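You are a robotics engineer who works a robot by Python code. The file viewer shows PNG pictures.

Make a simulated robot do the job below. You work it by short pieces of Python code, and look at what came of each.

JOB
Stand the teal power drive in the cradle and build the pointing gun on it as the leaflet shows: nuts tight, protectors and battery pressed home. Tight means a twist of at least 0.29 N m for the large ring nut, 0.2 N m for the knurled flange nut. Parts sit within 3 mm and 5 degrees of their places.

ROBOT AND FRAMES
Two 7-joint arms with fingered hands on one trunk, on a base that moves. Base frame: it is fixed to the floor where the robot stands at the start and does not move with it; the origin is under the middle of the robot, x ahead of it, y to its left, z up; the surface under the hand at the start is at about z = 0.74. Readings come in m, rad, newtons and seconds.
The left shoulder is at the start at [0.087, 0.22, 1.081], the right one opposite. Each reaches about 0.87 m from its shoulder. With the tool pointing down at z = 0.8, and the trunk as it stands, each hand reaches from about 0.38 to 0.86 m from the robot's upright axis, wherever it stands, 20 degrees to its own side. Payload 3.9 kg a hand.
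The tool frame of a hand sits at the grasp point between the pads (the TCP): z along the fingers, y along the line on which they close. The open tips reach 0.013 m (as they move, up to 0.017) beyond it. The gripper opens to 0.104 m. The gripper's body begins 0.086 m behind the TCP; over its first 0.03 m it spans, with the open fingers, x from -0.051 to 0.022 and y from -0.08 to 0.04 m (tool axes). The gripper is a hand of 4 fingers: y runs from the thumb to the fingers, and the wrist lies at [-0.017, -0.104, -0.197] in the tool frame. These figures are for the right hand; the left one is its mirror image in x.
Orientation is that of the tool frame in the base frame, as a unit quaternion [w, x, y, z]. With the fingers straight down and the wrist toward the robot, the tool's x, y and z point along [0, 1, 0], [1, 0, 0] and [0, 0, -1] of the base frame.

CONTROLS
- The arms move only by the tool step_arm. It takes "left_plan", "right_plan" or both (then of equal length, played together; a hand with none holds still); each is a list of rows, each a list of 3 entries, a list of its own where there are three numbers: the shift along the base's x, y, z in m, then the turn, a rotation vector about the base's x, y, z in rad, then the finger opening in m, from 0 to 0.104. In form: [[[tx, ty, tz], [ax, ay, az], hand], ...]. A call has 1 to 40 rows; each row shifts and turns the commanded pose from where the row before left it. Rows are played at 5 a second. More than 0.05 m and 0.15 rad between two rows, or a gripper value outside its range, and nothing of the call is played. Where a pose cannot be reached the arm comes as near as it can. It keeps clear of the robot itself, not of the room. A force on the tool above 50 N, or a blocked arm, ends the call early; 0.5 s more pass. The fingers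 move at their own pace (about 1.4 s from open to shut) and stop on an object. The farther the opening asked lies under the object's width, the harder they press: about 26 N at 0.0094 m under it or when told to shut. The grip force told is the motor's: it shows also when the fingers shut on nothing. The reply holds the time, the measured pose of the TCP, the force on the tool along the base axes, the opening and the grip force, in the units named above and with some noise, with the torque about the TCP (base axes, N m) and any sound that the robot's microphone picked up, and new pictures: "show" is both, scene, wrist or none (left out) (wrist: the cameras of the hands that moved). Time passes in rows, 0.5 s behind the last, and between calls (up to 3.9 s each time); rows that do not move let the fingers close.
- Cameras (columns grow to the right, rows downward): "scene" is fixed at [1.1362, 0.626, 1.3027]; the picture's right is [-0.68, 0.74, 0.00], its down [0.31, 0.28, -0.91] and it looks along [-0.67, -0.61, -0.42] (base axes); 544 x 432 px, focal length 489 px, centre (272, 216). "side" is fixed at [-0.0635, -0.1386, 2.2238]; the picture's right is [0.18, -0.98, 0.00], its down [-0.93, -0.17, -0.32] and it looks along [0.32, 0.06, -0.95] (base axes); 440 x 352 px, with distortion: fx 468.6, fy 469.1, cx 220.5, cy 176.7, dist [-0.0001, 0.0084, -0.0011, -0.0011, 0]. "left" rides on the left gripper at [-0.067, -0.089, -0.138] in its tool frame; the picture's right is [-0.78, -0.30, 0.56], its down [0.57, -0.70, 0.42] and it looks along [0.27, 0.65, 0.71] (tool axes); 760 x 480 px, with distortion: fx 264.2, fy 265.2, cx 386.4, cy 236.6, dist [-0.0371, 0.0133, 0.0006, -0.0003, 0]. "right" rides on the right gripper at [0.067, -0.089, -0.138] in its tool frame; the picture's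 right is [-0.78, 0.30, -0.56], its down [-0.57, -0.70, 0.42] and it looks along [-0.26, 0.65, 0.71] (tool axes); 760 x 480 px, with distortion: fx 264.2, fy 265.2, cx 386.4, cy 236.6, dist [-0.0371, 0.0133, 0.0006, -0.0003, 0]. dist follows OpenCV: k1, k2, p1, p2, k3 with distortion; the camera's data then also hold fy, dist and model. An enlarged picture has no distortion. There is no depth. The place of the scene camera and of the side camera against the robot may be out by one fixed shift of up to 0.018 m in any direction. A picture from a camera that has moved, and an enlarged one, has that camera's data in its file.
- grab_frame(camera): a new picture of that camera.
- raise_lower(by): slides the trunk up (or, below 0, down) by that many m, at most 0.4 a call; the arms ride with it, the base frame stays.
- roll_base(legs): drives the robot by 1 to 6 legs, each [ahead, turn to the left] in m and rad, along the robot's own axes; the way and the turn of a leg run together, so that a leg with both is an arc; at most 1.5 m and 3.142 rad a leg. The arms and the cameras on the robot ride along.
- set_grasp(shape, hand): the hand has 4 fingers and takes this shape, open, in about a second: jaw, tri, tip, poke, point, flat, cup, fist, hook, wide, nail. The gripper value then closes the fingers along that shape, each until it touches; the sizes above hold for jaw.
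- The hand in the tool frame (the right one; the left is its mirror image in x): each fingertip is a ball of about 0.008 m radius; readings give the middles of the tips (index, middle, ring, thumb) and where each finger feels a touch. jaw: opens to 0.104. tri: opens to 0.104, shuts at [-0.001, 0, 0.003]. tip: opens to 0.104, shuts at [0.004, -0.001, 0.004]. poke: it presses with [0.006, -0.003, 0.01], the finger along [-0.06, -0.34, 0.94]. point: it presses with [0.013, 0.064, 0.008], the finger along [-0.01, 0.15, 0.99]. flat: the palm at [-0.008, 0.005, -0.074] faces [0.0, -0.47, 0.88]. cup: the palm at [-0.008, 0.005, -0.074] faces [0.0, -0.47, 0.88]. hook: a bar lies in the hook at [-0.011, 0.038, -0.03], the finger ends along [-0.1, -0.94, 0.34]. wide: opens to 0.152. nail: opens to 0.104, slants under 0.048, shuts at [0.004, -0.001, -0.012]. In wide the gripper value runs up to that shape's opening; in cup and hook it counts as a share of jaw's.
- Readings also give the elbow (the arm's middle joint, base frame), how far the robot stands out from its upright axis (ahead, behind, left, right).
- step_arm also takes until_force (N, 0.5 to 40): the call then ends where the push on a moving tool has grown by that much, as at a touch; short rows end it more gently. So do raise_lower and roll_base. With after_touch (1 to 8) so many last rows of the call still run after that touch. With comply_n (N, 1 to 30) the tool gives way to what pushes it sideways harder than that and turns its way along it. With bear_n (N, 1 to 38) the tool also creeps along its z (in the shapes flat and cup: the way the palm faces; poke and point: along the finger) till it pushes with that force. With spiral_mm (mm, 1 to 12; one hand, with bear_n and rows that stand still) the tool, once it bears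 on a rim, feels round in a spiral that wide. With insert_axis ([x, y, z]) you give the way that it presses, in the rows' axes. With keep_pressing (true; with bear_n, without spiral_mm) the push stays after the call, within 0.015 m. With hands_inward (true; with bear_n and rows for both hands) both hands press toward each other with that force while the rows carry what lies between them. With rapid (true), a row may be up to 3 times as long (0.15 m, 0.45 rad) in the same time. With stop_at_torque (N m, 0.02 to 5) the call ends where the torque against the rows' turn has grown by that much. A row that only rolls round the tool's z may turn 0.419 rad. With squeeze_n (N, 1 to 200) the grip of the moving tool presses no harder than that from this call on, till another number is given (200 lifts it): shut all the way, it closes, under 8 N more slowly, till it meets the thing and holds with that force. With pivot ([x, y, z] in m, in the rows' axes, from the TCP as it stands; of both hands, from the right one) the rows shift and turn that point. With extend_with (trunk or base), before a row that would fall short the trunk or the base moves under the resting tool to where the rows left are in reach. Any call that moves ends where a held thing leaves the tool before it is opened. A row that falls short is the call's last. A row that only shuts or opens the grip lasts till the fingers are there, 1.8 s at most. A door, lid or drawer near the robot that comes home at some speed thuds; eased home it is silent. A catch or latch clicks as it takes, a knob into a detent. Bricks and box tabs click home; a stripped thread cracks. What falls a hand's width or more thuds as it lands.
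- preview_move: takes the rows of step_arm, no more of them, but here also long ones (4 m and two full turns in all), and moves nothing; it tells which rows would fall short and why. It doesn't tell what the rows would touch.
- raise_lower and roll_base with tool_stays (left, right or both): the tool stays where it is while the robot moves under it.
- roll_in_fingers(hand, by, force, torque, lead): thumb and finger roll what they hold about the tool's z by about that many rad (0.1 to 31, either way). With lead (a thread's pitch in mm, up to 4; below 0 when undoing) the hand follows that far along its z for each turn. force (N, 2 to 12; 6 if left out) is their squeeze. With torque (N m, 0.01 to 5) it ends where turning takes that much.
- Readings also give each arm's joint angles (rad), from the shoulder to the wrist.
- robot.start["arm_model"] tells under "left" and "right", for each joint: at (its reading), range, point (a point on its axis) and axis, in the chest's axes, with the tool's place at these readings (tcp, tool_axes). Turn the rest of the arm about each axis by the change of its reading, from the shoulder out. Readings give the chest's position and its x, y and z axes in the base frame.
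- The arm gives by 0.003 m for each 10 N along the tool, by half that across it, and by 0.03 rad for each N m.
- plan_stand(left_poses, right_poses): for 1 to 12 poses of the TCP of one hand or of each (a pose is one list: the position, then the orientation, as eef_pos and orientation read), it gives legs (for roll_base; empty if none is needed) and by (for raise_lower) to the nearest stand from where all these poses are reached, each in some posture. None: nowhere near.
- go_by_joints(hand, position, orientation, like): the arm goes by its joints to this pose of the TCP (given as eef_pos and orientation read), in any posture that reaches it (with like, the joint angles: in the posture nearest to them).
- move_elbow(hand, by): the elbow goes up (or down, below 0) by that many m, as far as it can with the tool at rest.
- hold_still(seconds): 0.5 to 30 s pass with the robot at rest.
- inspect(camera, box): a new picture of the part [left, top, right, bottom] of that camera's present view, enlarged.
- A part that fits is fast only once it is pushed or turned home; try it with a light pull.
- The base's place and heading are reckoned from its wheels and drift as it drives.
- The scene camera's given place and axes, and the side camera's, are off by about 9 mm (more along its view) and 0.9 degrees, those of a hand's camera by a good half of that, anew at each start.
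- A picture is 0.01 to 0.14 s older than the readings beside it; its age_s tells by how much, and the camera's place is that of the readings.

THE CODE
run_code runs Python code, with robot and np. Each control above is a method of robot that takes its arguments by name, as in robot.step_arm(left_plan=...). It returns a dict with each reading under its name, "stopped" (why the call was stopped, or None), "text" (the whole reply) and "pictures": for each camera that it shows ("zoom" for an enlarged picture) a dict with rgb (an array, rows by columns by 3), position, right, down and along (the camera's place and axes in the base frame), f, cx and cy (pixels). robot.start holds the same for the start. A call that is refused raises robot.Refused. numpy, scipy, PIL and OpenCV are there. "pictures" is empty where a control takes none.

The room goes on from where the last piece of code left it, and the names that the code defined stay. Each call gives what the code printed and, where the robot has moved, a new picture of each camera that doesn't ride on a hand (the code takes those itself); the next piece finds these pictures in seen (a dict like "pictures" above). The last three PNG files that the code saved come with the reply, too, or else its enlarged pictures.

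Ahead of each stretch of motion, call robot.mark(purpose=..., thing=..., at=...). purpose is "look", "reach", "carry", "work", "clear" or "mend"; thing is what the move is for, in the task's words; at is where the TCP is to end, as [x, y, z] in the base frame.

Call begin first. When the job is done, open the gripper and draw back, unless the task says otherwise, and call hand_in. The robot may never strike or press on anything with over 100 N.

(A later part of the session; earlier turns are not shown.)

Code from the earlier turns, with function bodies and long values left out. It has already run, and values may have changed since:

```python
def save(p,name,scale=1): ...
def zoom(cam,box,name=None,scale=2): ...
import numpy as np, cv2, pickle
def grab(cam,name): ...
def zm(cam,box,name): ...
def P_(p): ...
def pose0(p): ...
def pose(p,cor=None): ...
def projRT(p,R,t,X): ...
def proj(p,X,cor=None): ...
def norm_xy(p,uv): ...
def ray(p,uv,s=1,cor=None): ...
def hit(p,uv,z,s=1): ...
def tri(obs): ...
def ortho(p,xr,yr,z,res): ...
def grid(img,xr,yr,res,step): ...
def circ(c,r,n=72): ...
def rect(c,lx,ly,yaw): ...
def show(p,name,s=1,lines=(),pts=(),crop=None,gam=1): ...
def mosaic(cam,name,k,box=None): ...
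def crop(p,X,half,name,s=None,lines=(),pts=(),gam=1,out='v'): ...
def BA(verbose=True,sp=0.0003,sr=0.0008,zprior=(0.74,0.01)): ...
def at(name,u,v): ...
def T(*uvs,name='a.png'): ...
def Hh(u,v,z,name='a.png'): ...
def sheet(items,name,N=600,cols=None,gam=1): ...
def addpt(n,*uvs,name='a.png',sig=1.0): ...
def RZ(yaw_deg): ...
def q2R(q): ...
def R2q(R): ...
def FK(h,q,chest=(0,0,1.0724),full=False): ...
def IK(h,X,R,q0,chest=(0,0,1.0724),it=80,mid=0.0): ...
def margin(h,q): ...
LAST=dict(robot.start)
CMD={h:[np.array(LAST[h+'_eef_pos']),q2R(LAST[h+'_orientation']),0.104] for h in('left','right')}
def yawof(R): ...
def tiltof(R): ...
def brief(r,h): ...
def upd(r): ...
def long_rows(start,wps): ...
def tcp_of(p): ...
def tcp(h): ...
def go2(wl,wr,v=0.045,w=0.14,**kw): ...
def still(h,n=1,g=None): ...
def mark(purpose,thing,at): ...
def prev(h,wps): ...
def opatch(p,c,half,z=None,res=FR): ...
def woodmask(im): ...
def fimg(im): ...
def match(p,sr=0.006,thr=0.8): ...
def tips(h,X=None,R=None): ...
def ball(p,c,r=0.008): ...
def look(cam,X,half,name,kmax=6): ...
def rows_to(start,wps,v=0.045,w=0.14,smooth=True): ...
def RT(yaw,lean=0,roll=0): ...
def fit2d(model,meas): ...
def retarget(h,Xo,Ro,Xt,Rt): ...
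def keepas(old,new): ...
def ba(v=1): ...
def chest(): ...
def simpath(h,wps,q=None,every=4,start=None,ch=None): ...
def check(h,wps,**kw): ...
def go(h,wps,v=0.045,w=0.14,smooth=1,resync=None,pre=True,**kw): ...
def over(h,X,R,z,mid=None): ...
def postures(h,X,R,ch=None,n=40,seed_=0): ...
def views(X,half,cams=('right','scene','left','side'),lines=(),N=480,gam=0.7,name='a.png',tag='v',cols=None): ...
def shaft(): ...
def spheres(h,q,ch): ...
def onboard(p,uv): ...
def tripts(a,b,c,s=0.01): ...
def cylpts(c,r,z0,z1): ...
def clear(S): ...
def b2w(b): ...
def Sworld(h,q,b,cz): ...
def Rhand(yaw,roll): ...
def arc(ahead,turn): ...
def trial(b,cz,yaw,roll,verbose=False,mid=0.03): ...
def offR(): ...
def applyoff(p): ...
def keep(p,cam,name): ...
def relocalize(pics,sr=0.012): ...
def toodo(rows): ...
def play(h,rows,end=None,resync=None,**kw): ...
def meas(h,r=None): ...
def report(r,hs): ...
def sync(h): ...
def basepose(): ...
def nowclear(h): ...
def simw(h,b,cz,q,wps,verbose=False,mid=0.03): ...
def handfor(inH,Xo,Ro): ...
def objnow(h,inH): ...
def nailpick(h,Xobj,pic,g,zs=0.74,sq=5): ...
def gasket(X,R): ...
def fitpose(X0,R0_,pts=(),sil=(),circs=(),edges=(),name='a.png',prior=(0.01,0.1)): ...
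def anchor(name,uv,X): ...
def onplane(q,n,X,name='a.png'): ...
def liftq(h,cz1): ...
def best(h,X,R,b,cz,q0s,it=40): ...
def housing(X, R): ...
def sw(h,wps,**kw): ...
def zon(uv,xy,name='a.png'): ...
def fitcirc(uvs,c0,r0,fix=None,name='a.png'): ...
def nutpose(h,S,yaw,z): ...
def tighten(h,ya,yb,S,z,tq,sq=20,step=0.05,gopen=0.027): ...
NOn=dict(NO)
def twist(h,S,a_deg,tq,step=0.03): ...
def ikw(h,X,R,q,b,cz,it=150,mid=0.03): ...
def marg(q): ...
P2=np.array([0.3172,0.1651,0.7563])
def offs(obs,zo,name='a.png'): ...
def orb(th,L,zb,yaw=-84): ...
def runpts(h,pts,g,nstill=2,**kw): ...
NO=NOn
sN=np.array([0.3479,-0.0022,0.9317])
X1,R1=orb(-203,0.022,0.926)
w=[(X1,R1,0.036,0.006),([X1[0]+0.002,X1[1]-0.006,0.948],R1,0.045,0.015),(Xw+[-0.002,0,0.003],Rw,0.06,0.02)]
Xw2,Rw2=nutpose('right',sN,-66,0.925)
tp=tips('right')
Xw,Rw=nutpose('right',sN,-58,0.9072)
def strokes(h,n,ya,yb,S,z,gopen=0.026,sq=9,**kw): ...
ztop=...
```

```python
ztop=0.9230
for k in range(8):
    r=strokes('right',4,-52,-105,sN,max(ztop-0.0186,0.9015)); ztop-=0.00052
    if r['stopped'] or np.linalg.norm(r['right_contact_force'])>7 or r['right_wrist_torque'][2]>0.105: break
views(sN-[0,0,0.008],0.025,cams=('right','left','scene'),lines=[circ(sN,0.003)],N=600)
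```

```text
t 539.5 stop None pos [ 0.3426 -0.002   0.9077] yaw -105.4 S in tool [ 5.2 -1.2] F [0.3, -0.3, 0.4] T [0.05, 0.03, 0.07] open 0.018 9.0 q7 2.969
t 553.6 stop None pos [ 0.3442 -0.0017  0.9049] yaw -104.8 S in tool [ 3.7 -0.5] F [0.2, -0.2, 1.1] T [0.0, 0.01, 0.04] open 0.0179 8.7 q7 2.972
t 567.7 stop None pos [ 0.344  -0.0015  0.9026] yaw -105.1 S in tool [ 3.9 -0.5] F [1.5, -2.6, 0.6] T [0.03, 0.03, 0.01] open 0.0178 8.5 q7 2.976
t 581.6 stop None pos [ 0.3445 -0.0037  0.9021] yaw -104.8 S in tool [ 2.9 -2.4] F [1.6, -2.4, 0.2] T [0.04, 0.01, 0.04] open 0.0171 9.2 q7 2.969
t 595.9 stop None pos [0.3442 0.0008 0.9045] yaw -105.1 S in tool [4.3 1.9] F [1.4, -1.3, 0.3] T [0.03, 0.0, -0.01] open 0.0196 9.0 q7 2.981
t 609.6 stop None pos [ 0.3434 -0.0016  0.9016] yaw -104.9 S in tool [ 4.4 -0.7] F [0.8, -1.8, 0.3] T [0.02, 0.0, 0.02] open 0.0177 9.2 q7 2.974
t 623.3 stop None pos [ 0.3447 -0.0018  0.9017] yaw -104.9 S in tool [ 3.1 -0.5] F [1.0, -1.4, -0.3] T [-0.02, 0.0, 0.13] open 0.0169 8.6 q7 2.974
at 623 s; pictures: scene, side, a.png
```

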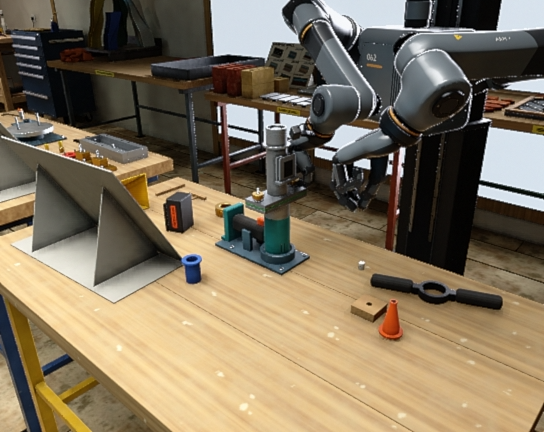

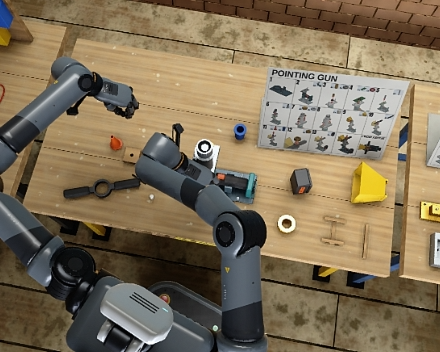

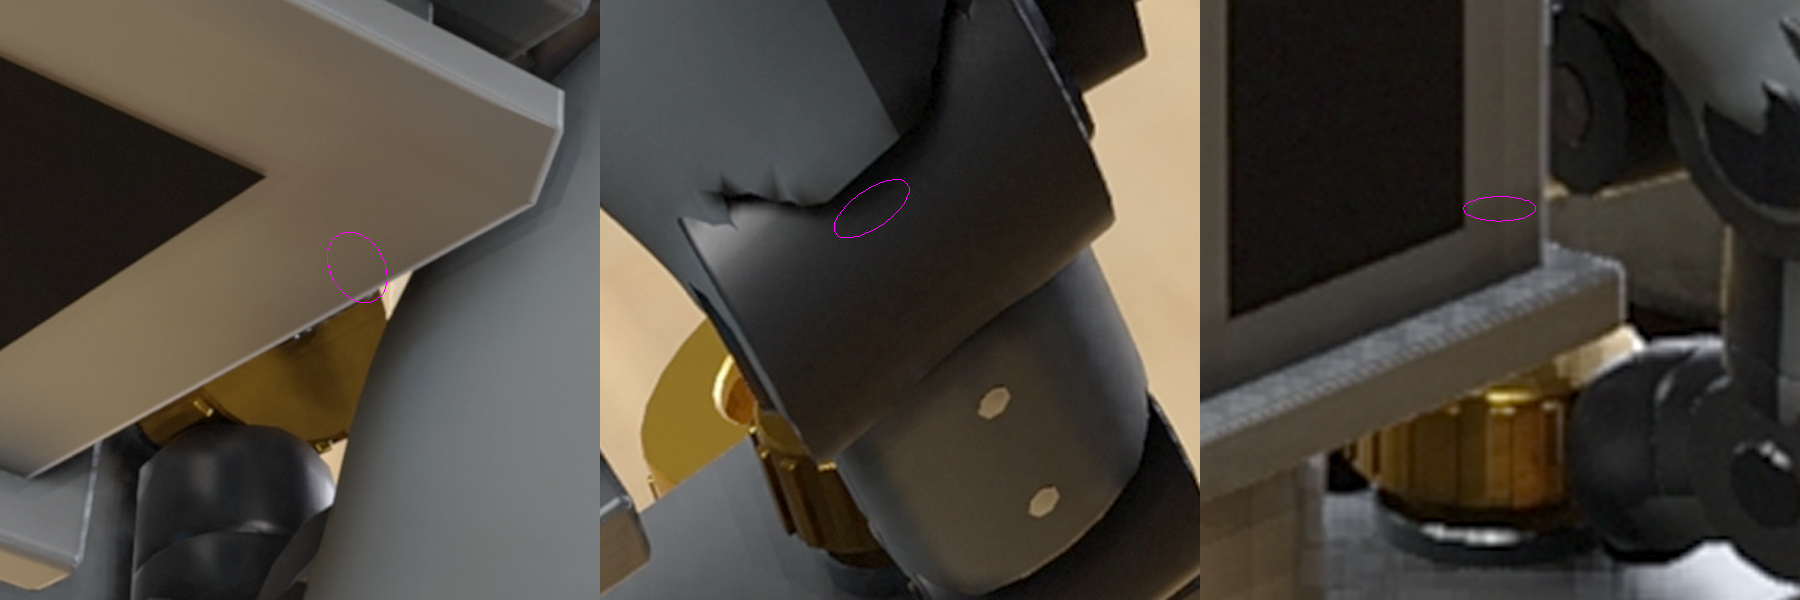

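```python
r=play('right',still('right',1,0.028))
sync('right'); p=CMD['right'][0].copy()
mark('reach','knurled flange nut',[sN[0],sN[1],0.919])
r=go('right',[([p[0]-0.001,p[1],0.922],RZ(-98),0.032,0.012),([0.3425,-0.003,0.946],RZ(-82),0.05,0.015)],pre=False)
upd(robot.set_grasp(shape='tri',hand='right')); CMD['right'][2]=0.104; sync('right')
NO={'left':np.array([0.0003,0.0,0]),'right':np.array([-0.0003,0.0,0])}
Xw,Rw=nutpose('right',sN,-70,0.932)
r=go('right',[(Xw+[-0.003,0,0.008],RZ(-76),0.055),(Xw,Rw,0.034)],pre=False)
r=play('right',still('right',1,0.033))
tp=tips('right')
views(sN-[0,0,0.008],0.035,cams=('right','left'),lines=[circ(sN-[0,0,0.012],0.012),circ(sN,0.003)]+[circ(tp[i],0.008) for i in (0,1,3)],N=700)
```

```text
right t 624.8 pos [ 0.3439 -0.0003  0.9014] yaw -105.0 tilt [0.1 0.2] -cmd [-1.2  1.6 -0.3] F [-0.5, 0.9, 0.0] T [0.01, 0.03, 0.02] open 0.0283 grip 0.0 q [ 2.08  0.06 -1.85  1.34  2.09 -1.67  2.98]
    right_mean force: [0.41, -0.6, -0.75]
right t 626.7 pos [ 0.3418 -0.0021  0.9466] yaw -82.0 tilt [ 0.1 -0.1] -cmd [-0.7  0.9  0.6] F [-0.5, 0.0, 0.2] T [0.02, -0.02, 0.04] open 0.0499 grip 0.1 q [ 2.2   0.21 -1.82  1.6   1.94 -1.58  2.73]
right t 628.9 pos [ 0.3489 -0.0036  0.9312] yaw -69.9 tilt [-0.1 -0.3] -cmd [ 0.7 -1.5 -0.8] F [-0.2, -0.4, -0.1] T [0.03, -0.03, -0.01] open 0.0416 grip 0.0 q [ 2.19  0.24 -1.85  1.69  1.8  -1.48  2.61]
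right t 630.0 pos [ 0.349  -0.0036  0.9315] yaw -69.9 tilt [-0.1 -0.3] -cmd [ 0.9 -1.5 -0.5] F [0.1, 0.2, 0.1] T [0.01, -0.06, 0.01] open 0.0331 grip 0.0 q [ 2.19  0.24 -1.85  1.69  1.8  -1.48  2.62]
    right_mean force: [-0.14, -0.05, 0.02]
at 630 s; pictures: scene, side, a.png
```

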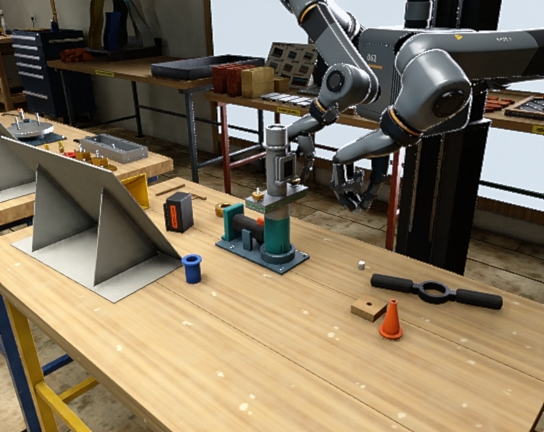

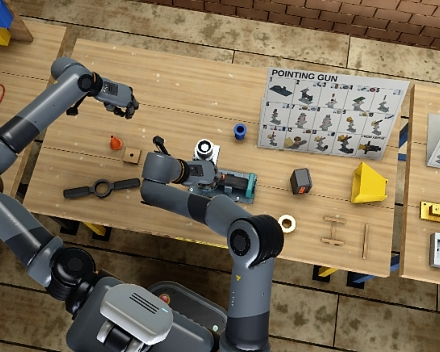

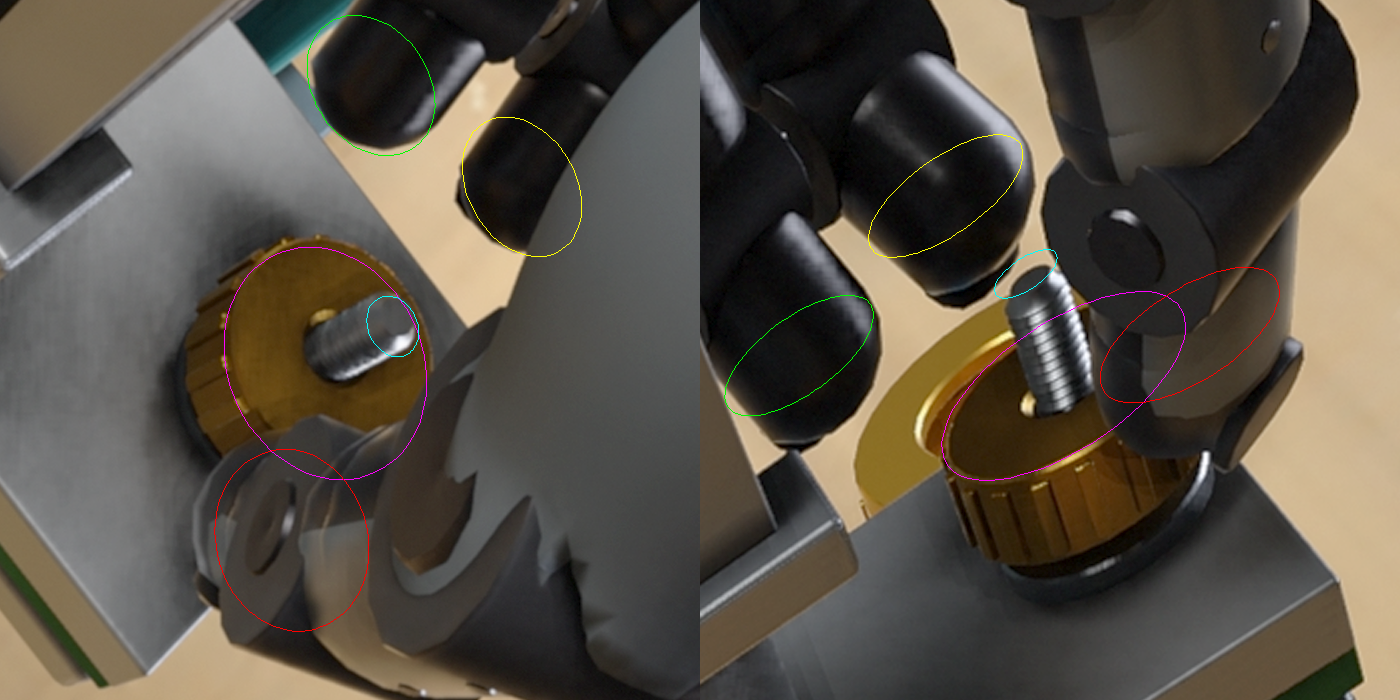

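```python
p=CMD['right'][0].copy()
r=go('right',[([p[0]-0.0008,p[1]+0.0015,0.9198],None,0.031,0.005)],smooth=0,pre=False,until_force=3)
r=play('right',still('right',2,0.0),squeeze_n=24)
mark('work','knurled flange nut',tcp('right')[0])
r=twist('right',sN,31,0.29)
r=robot.hold_still(seconds=0.5); upd(r); print(r['right_wrist_torque'],r['right_mean force'],r['right_joint angles'])
views(sN-[0,0,0.008],0.03,cams=('right','left','scene'),lines=[circ(sN,0.003)],N=550)
```

```text
right t 631.0 pos [ 0.3482 -0.0025  0.9185] yaw -69.9 tilt [-0.  -0.2] -cmd [ 0.8 -1.9 -1.3] F [0.9, -0.2, 0.3] T [-0.02, 0.0, 0.01] open 0.0314 grip 0.1 q [ 2.17  0.22 -1.86  1.69  1.79 -1.47  2.63]
right t 632.5 pos [ 0.3483 -0.0027  0.9183] yaw -69.9 tilt [-0.  -0.2] -cmd [ 0.9 -2.1 -1.5] F [-0.2, 0.2, -0.4] T [-0.05, -0.02, -0.01] open 0.0165 grip 17.0 q [ 2.17  0.22 -1.86  1.69  1.79 -1.47  2.63]
    right_mean force: [0.24, -0.43, 0.14] | right_touch: [[0.005, 0.0089, 0.0037], [-0.0081, 0.0089, 0.0031], -, [-0.0012, -0.0113, 0.001]]
t 638.6 stop None yaw -69.9 -> -100.6 T [-0.06, -0.01, 0.27] F [3.3, -0.8, -0.2] 0.0133 24.0 [[0.004, 0.0087, 0.0039], [-0.0085, 0.0091, 0.0036], None, [0.0, -0.0124, 0.0018]] [[0.0082, 0.012, 0.0037], [-0.0118, 0.0124, 0.0025], [-0.0288, -0.0044, -0.0643], [0.0002, -0.0166, 0.0024]] []
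[-0.01, -0.02, 0.26] [3.86, -0.39, 0.01] [2.108, 0.087, -1.834, 1.368, 2.061, -1.682, 2.909]
at 639 s; pictures: scene, side, a.png
```

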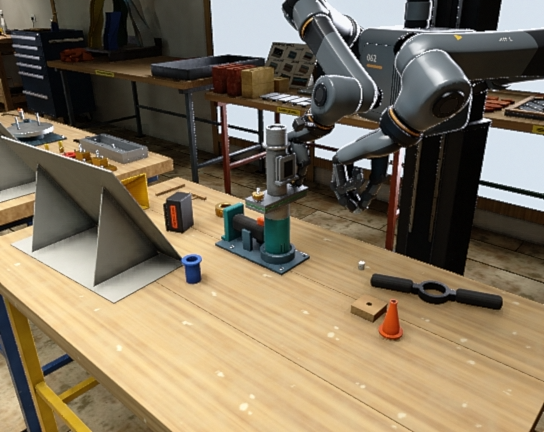

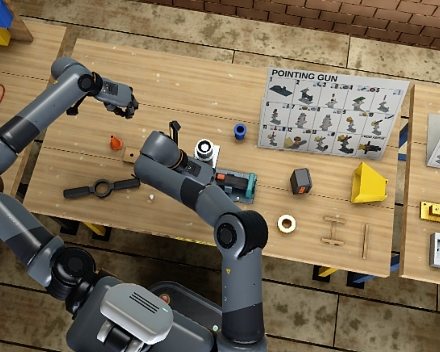

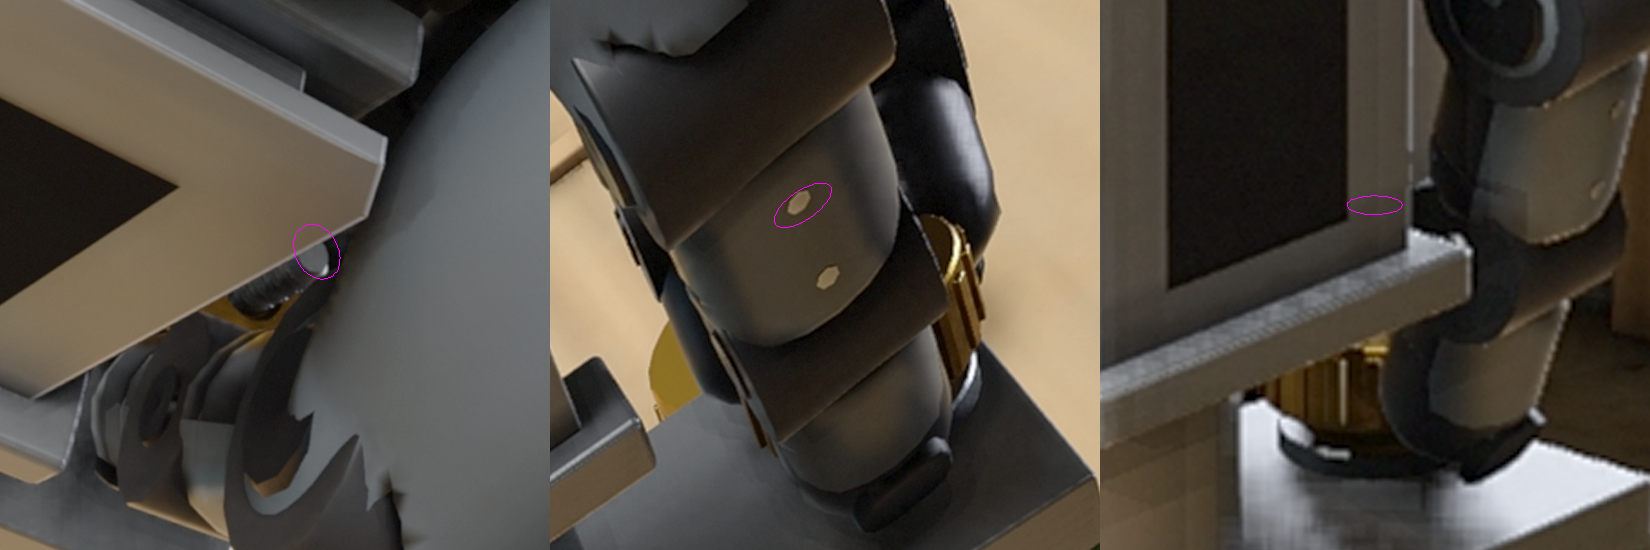

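```python
r=twist('right',sN,4.5,0.08,step=0.027)
r=robot.hold_still(seconds=0.5); upd(r); print(r['right_wrist_torque'],r['right_mean force'],r['right_joint angles'])
# where the near protector and the hopper are, for what comes next
HP=np.array([0.467,-0.45,0.80])
it=[]
for c in ('side','scene'):
    look(c,HP,0.1,'h'+c); it.append(('h'+c,HP,0.095,[]))
sheet(it,'a.png',N=800,gam=0.9)
```

```text
t 640.0 stop None yaw -100.6 -> -104.9 T [-0.03, 0.0, 0.23] F [2.5, -0.6, 0.5] 0.0133 24.2 [[0.0039, 0.0091, 0.0037], [-0.0083, 0.0092, 0.0033], None, [-0.0003, -0.012, 0.0021]] [[0.0082, 0.012, 0.0037], [-0.0118, 0.0124, 0.0025], [-0.0288, -0.0044, -0.0643], [0.0012, -0.0164, 0.0018]] []
[0.0, -0.02, 0.24] [2.29, -0.26, 0.64] [2.093, 0.077, -1.829, 1.325, 2.094, -1.709, 2.951]
at 641 s; pictures: scene, side, a.png
```

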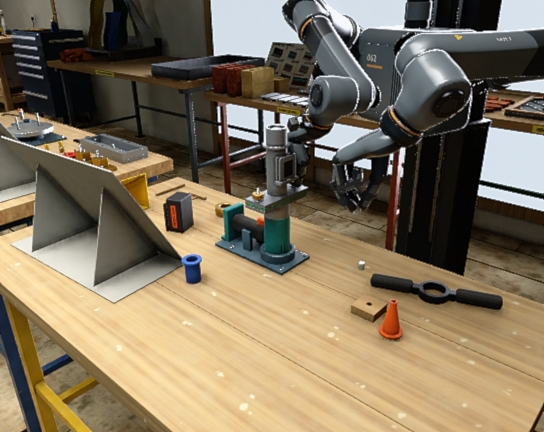

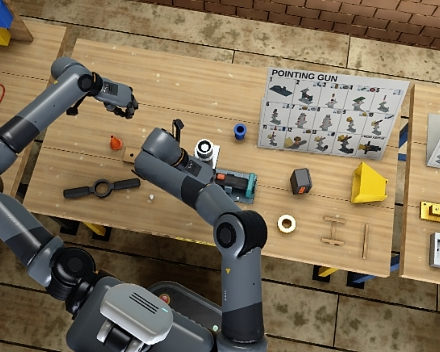

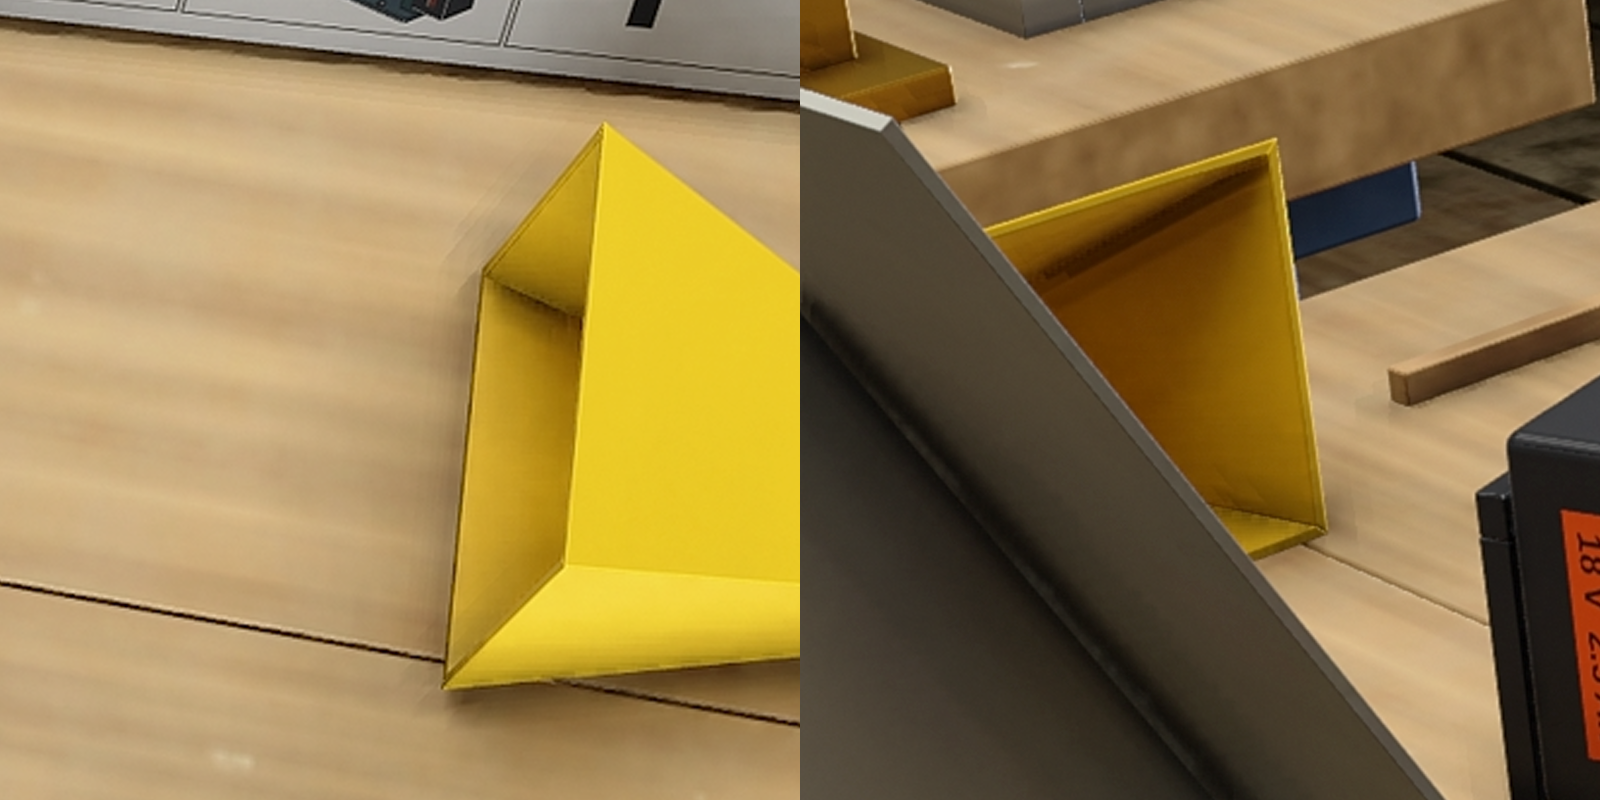

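```python
X,R=tcp('right'); piv=sN-X; piv[2]=0; Z=[0,0,0]; b=np.radians(33)
rows=[[Z,Z,0.026]]+[[Z,[0,0,b/3],0.026]]*3+[[Z,Z,0.0]]*2
r=robot.step_arm(right_plan=rows,pivot=piv.tolist(),squeeze_n=26); upd(r); sync('right')
print(r['right_opening'],r['right_gripper_force'],r['right_wrist_torque'],r['right_contact_force'],r['right_touch'],tcp('right')[0],yawof(tcp('right')[1]))
look('left',sN-[0,0,0.012],0.025,'m0')
r=twist('right',sN,31,0.31)
r=robot.hold_still(seconds=0.5); upd(r); print(r['right_wrist_torque'],r['right_mean force'],r['right_joint angles'])
look('left',sN-[0,0,0.012],0.025,'m1')
sheet([(n,sN-[0,0,0.012],0.024,[]) for n in ('m0','m1')],'a.png',N=600,gam=0.7)
```

```text
0.0156 18.0 [0.01, -0.03, 0.03] [-0.6, 0.3, 0.5] [[0.007, 0.0096, 0.0033], [-0.0093, 0.0066, 0.0029], None, [0.0008, -0.013, 0.0026]] [ 0.3465 -0.0029  0.9218] -72.40799130821345
t 648.9 stop None yaw -72.4 -> -103.4 T [-0.06, -0.01, 0.21] F [4.4, -1.9, 0.2] 0.0124 26.5 [[0.0039, 0.008, 0.0029], [-0.009, 0.0099, 0.0038], None, [-0.0014, -0.0127, 0.0022]] [[0.0085, 0.0116, 0.003], [-0.0107, 0.0127, 0.0036], [-0.0305, -0.0054, -0.064], [-0.0013, -0.0159, 0.002]] []
[-0.07, 0.01, 0.19] [4.0, -2.52, 0.43] [2.103, 0.072, -1.84, 1.332, 2.089, -1.696, 2.932]
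at 649 s; pictures: scene, side, a.png
```

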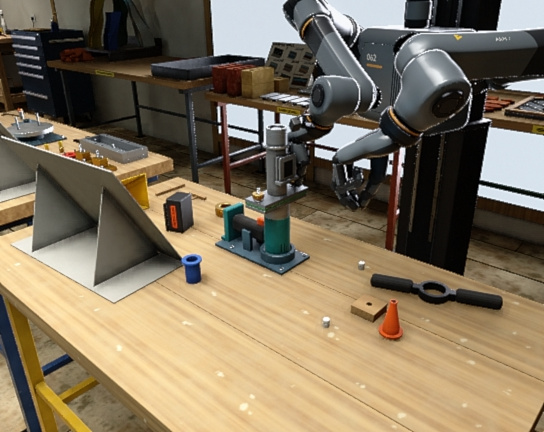

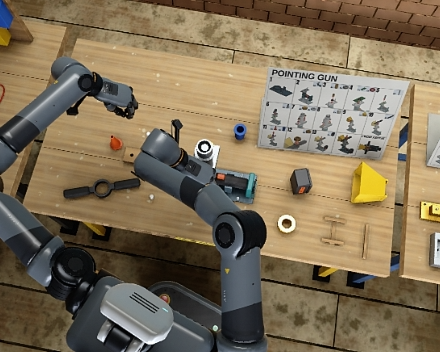

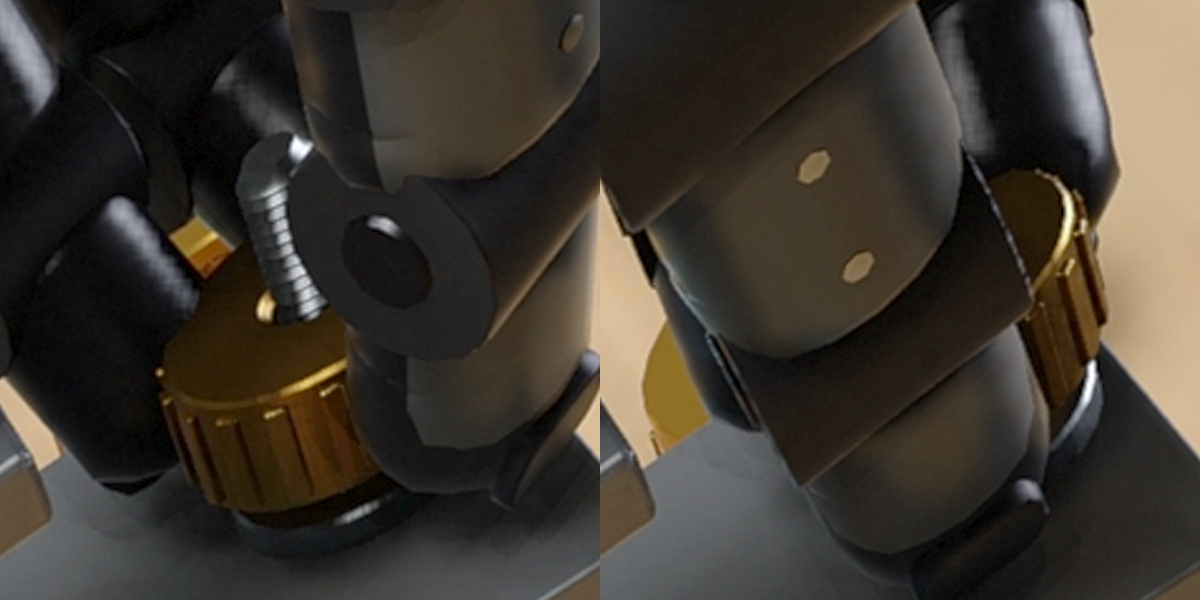

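```python
print({k:v for k,v in LAST.items() if k not in ('text','pictures','arm_model') and not k.startswith('stopped in')})
Pd=hit(seen['scene'] if 'cam' in seen['scene'] else grab('scene','sc0'),(326,322),0.747); print(Pd)
it=[]
for c in ('scene','side','left'):
    look(c,Pd,0.03,'d'+c); it.append(('d'+c,Pd,0.025,[]))
sheet(it,'a.png',N=500,gam=1.1)
```

```text
{'stopped': None, 'clock': 649.4, 'left_eef_pos': [0.4919, 0.254, 0.9786], 'left_orientation': [0.002, 0.996, 0.094, -0.001], 'left_contact_force': [-0.3, -0.4, 0.0], 'left_wrist_torque': [0.02, -0.02, -0.01], 'left_opening': 0.0001, 'left_gripper_force': 6.2, 'left_shape': 'tri', 'left_fingertips': [[-0.0077, 0.0122, 0.0051], [0.0108, 0.0064, 0.0026], [0.0303, -0.0035, -0.0634], [-0.0026, -0.0028, 0.0019]], 'left_joint angles': [1.07, 1.705, -1.018, 1.67, 2.302, -1.147, -0.944], 'left_elbow': [0.1529, 0.4699, 1.2021], 'right_eef_pos': [0.3511, -0.0048, 0.9185], 'right_orientation': [0.002, 0.993, -0.117, -0.001], 'right_contact_force': [2.9, -2.2, 0.2], 'right_wrist_torque': [-0.07, 0.01, 0.19], 'right_opening': 0.0124, 'right_gripper_force': 25.7, 'right_shape': 'tri', 'right_fingertips': [[0.0085, 0.0116, 0.003], [-0.0107, 0.0127, 0.0036], [-0.0305, -0.0054, -0.064], [-0.0013, -0.0159, 0.002]], 'right_joint angles': [2.103, 0.072, -1.84, 1.332, 2.089, -1.696, 2.932], 'right_elbow': [0.1406, -0.1335, 1.2588], 'trunk travel left (down, up)': [-0.581, 0.359], 'robot x, y, heading': [-0.1435, 0.0453, -0.304], 'stands out': [0.603, 0.244, 0.561, 0.297], 'chest position': [-0.1449, 0.0442, 1.1285], 'chest axes': [[0.9539, -0.3001, -0.0009], [0.3001, 0.9539, 0.0], [0.0008, -0.0003, 1.0]], "left joints allow a turn about the tool's z of": [2.269, -3.491], 'left_mean force': [0.09, -0.07, -0.28], 'left_touch': [[-0.0037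, 0.0066, 0.0049], [0.0074, 0.0068, 0.0067], None, [0.0002, -0.0012, 0.0024]], 'right_mean force': [4.0, -2.52, 0.43], "right joints allow a turn about the tool's z of": [0.0, -4.538], 'right hand out of reach, approached as far as the arm can': "row 6 (row 6: the arm would meet the robot's body; short by 0.0 m and 0.087 rad)", 'right_touch': [[0.0047, 0.008, 0.0025], [-0.0076, 0.0098, 0.0041], None, [-0.0017, -0.012, 0.002]], 'fingers rolled': 0.908, 'strokes': 1, 'heard': 'thud'}
[0.5299 0.2249 0.747 ]
at 649 s; pictures: a.png
```

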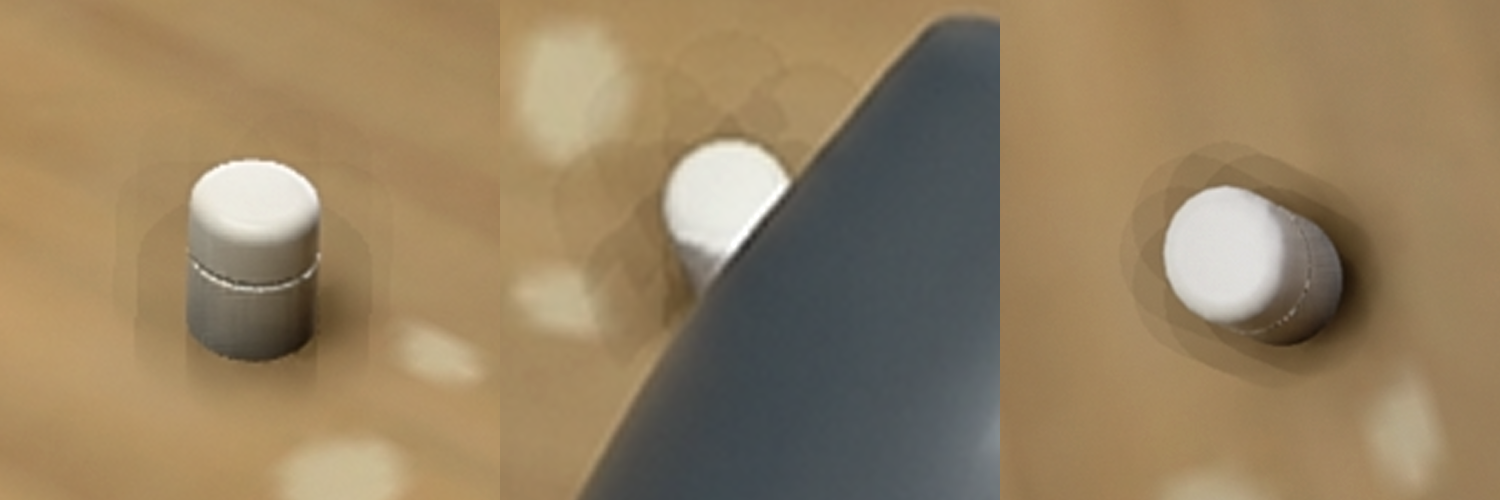

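```python
Pd,e=T((254,196),(727,200),(1228,253)); print(Pd,e)
sheet([(n,sN-[0,0,0.014],0.016,[]) for n in ('m0','m1')],'a.png',N=850,gam=0.6)
```

```text
[0.5308 0.2263 0.7546] [0.5 0.9 1.1]
at 649 s; pictures: a.png
```

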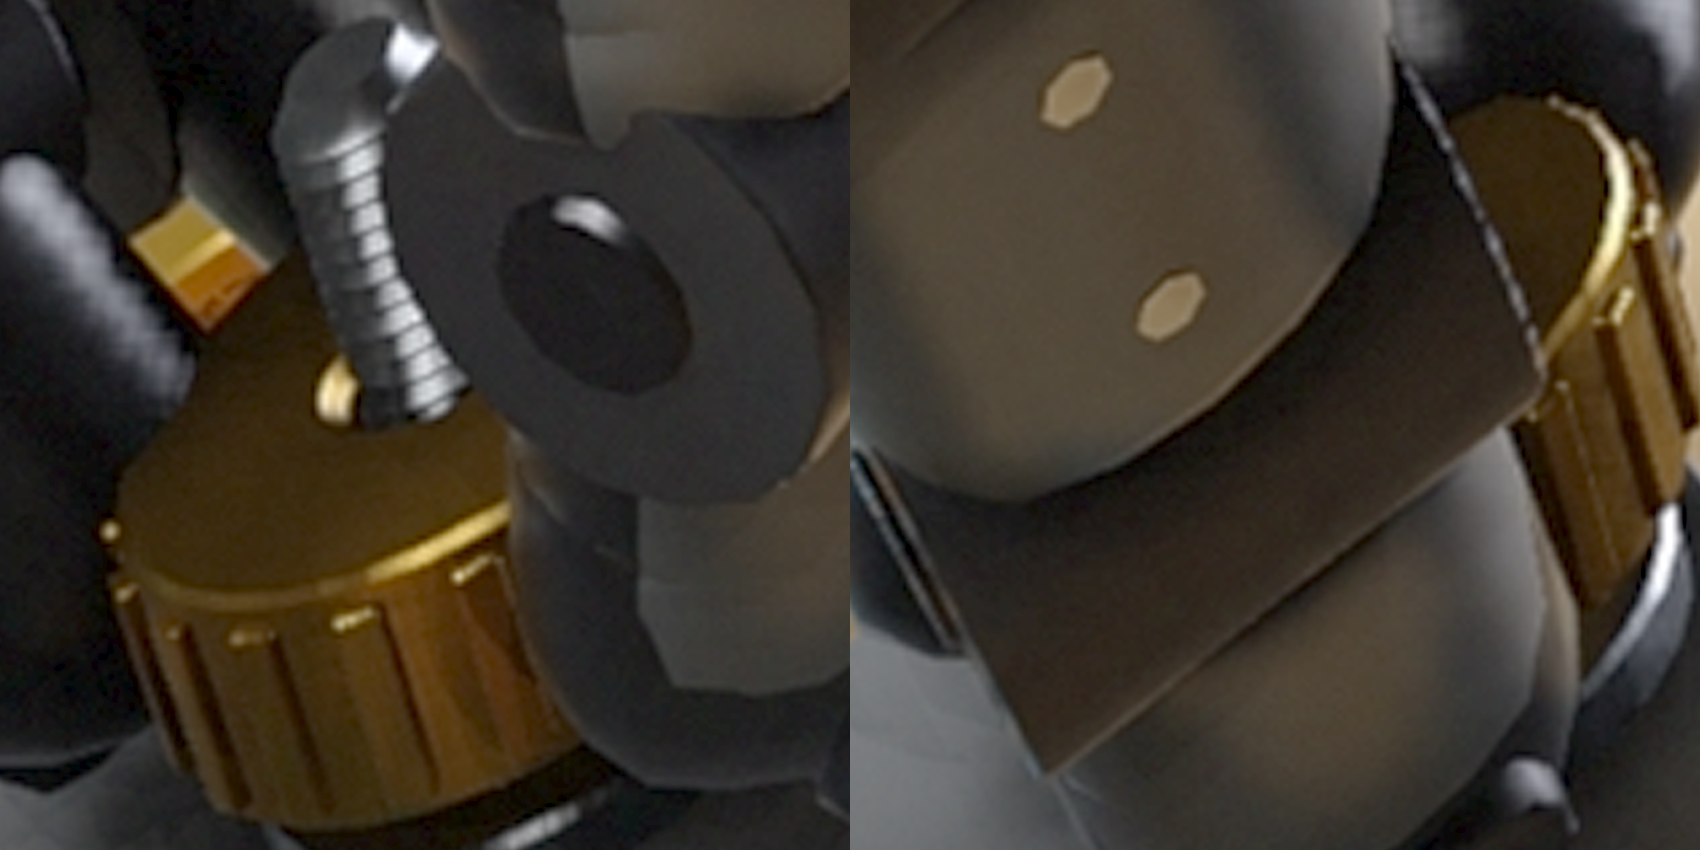

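```python
X,R=tcp('right'); piv=R.apply([-0.0012,0,0]); piv[2]=0; b=np.radians(33)
rows=[[Z,Z,0.026]]+[[Z,[0,0,b/3],0.026]]*3+[[Z,Z,0.026]]
r=robot.step_arm(right_plan=rows,pivot=piv.tolist()); upd(r); sync('right'); CMD['right'][2]=0.026
print(r['right_opening'],r['right_wrist_torque'],r['right_contact_force'],tcp('right')[0],yawof(tcp('right')[1]),r['right_fingertips'])
look('left',sN-[0,0,0.012],0.025,'m2'); look('right',sN-[0,0,0.012],0.025,'m3')
sheet([(n,sN-[0,0,0.012],0.018,[]) for n in ('m0','m2','m3')],'a.png',N=650,gam=0.6)
```

```text
0.0283 [-0.01, 0.0, 0.0] [-0.1, -0.5, -0.3] [ 0.3478 -0.0015  0.9185] -70.43558838740432 [[0.0091, 0.0208, 0.0041], [-0.0109, 0.0206, 0.0029], [-0.0304, -0.0072, -0.0542], [-0.0001, -0.0224, 0.0033]]
at 652 s; pictures: scene, side, a.png
```

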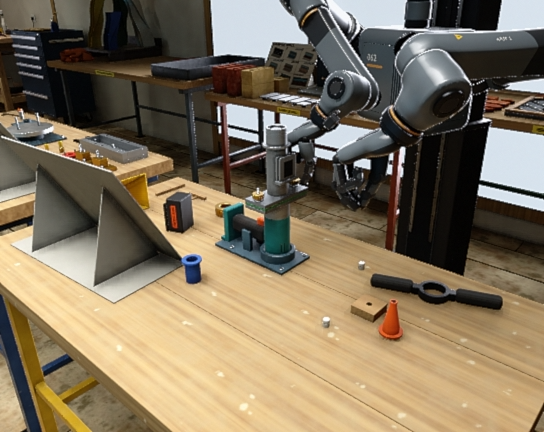

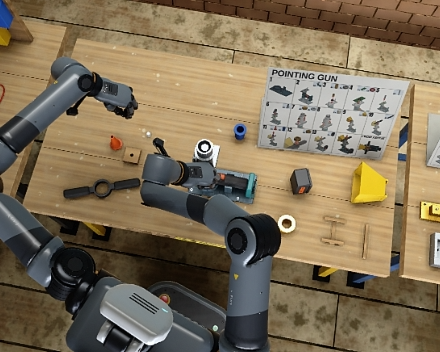

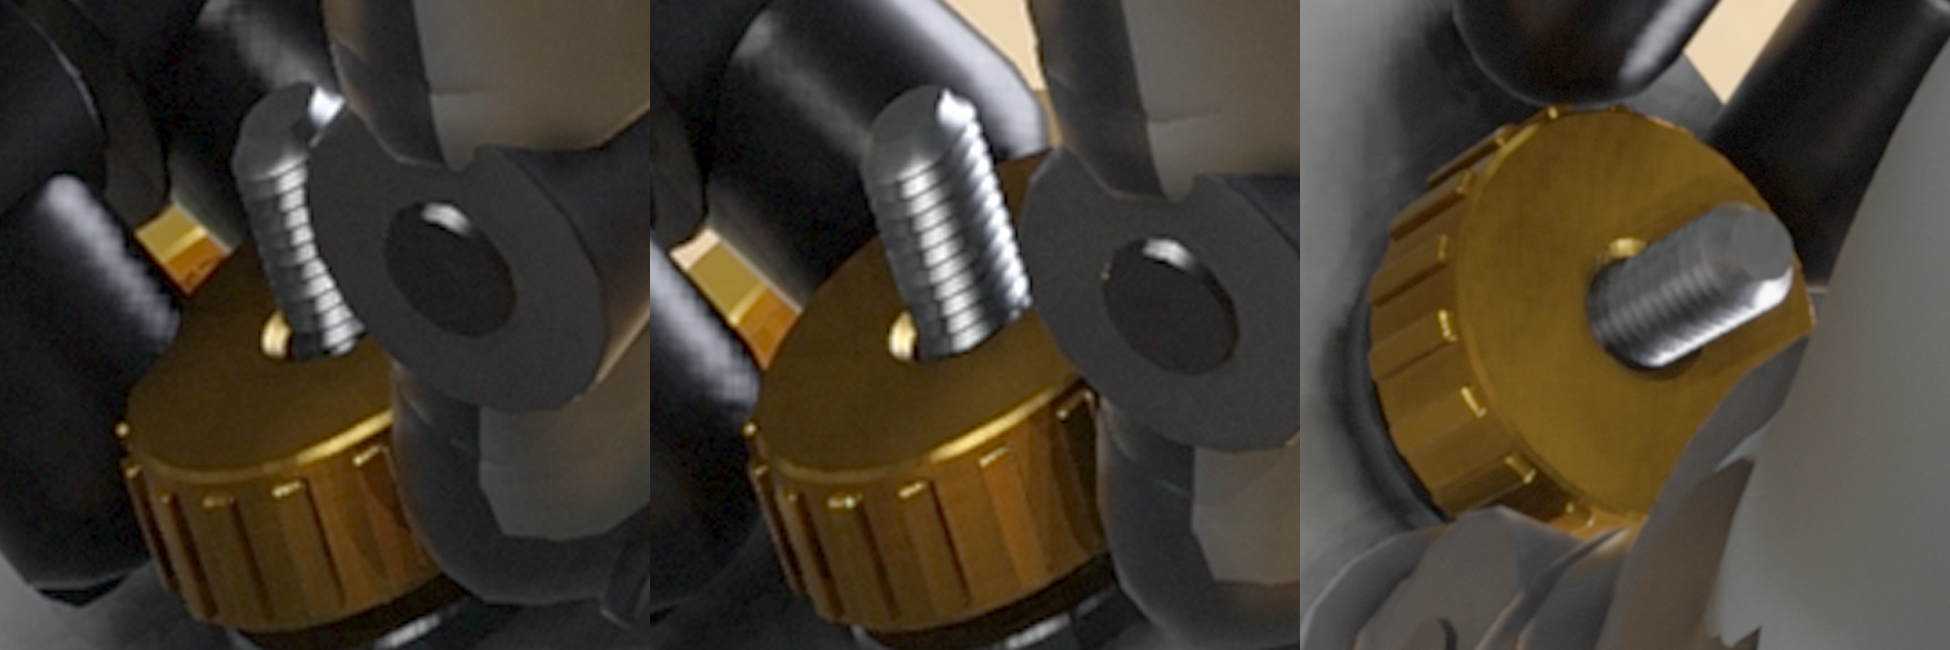

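```python
r=robot.step_arm(right_plan=[[[0.0006,-0.0003,-0.0004],Z,0.02],[Z,Z,0.0],[Z,Z,0.0],[Z,Z,0.0],[Z,Z,0.0]],squeeze_n=200); upd(r); sync('right')
print(r['right_opening'],r['right_gripper_force'],r['right_wrist_torque'],r['right_mean force'],r['right_touch'],tcp('right')[0])
X,R=tcp('right'); S=X+R.apply([-0.001,0,0])
for a in (16,8,8):
    r=twist('right',S,a,0.33 if a==16 else 0.12,step=0.07)
    if r['stopped'] or r['right_wrist_torque'][2]>0.3: break
r=robot.hold_still(seconds=0.5); upd(r); print(r['right_wrist_torque'],r['right_mean force'],r.get('heard'))
```

```text
0.0165 26.2 [0.0, 0.0, 0.08] [-0.45, 2.95, -0.1] [[0.0057, 0.0113, 0.0032], [-0.0087, 0.0091, 0.0032], None, [-0.0006, -0.0107, 0.0016]] [0.3479 0.0006 0.9175]
t 655.3 stop None yaw -70.4 -> -86.3 T [0.01, 0.07, 0.2] F [3.2, 2.7, -0.3] 0.0155 26.1 [[0.0068, 0.0082, 0.0025], [-0.0097, 0.0109, 0.0025], None, [-0.0013, -0.0093, 0.0025]] [[0.0082, 0.0138, 0.0013], [-0.0109, 0.0156, 0.0035], [-0.0302, -0.005, -0.0651], [-0.0007, -0.0151, 0.0024]] []
t 656.0 stop None yaw -86.3 -> -94.2 T [-0.02, 0.02, 0.17] F [3.8, 2.5, 0.2] 0.0154 26.0 [[0.0051, 0.0078, 0.0022], [-0.0104, 0.0107, 0.0033], None, [-0.0012, -0.0096, 0.0023]] [[0.0085, 0.0124, 0.0019], [-0.0107, 0.0161, 0.0032], [-0.0302, -0.005, -0.0651], [-0.0013, -0.0153, 0.002]] []
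t 657.2 stop stopped in row 2 (right hand): the torque grew by the amount asked; the commanded pose is now the measured one yaw -94.2 -> -101.5 T [-0.07, -0.05, 0.26] F [3.6, 1.9, 0.3] 0.0157 26.0 [[0.0037, 0.0075, 0.0016], [-0.0099, 0.0132, 0.0051], None, [-0.0034, -0.009, 0.002]] [[0.0085, 0.0124, 0.0019], [-0.0106, 0.0167, 0.0038], [-0.0302, -0.005, -0.0651], [-0.0016, -0.0153, 0.0021]] []
[-0.05, -0.06, 0.3] [3.46, 1.7, 0.27] None
at 658 s; pictures: scene, side
```

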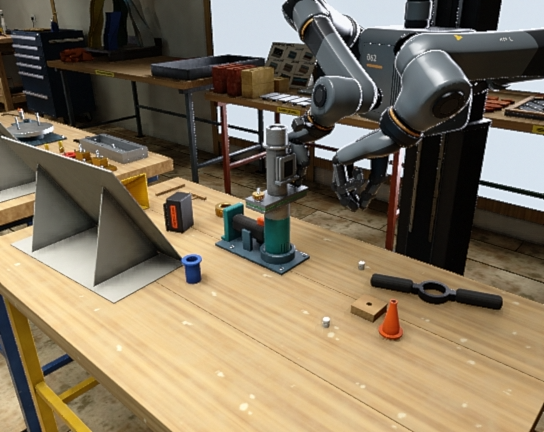

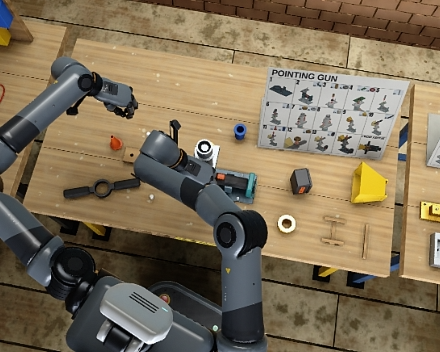

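```python
sync('right'); p=CMD['right'][0].copy()
R=RZ(-10); Xt=P2-R.apply([-0.001,0.001,0])
w=[([p[0]-0.001,p[1],0.94],RZ(-92),0.03,0.014),([0.315,0.0,0.958],RZ(-78),0.03,0.025),([0.29,0.10,0.90],RZ(-35),0.028),([Xt[0]-0.002,Xt[1]-0.005,0.81],R,0.026),([Xt[0],Xt[1],0.781],R,0.026,0.02)]
print(sw('right',w),check('right',w))
mark('clear','knurled flange nut',w[1][0])
r=play('right',still('right',1,0.03))
mark('reach','protector',[Xt[0],Xt[1],0.754])
r=go('right',w)
tp=tips('right')
views(P2,0.035,cams=('right','scene','left'),lines=[circ(P2,0.0065)]+[circ(tp[i],0.008) for i in (0,1,3)],N=500,gam=1)
```

```text
(0.0, array([ 1.73, -0.06, -1.86,  1.6 ,  0.94, -1.23,  2.16]), {'board': 0.283, 'housing': 9.0, 'stator': 0.255, 'drive': 0.003, 'rotor': 0.001, 'table': 0.051}) True
right t 659.8 pos [ 0.3516 -0.0021  0.9177] yaw -101.4 tilt [ 0.5 -0.2] -cmd [-0.5 -0.6  0.2] F [-0.5, 0.4, 0.8] T [0.0, -0.12, 0.02] open 0.0305 grip 0.0 q [ 2.1   0.08 -1.83  1.35  2.05 -1.69  2.92]
    right_mean force: [0.43, 1.37, 5.93] | right_touch: [-, -, -, [0.0211, -0.0298, -0.0719]]
right t 663.7 pos [0.3152 0.1654 0.7805] yaw -10.3 tilt [-0.1 -0.1] -cmd [-1.2 -0.8 -0.5] F [0.2, 0.5, -0.4] T [0.01, -0.02, 0.0] open 0.0262 grip 0.1 q [ 1.77 -0.07 -1.87  1.6   0.97 -1.21  2.18]
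at 664 s; pictures: scene, side, a.png
```

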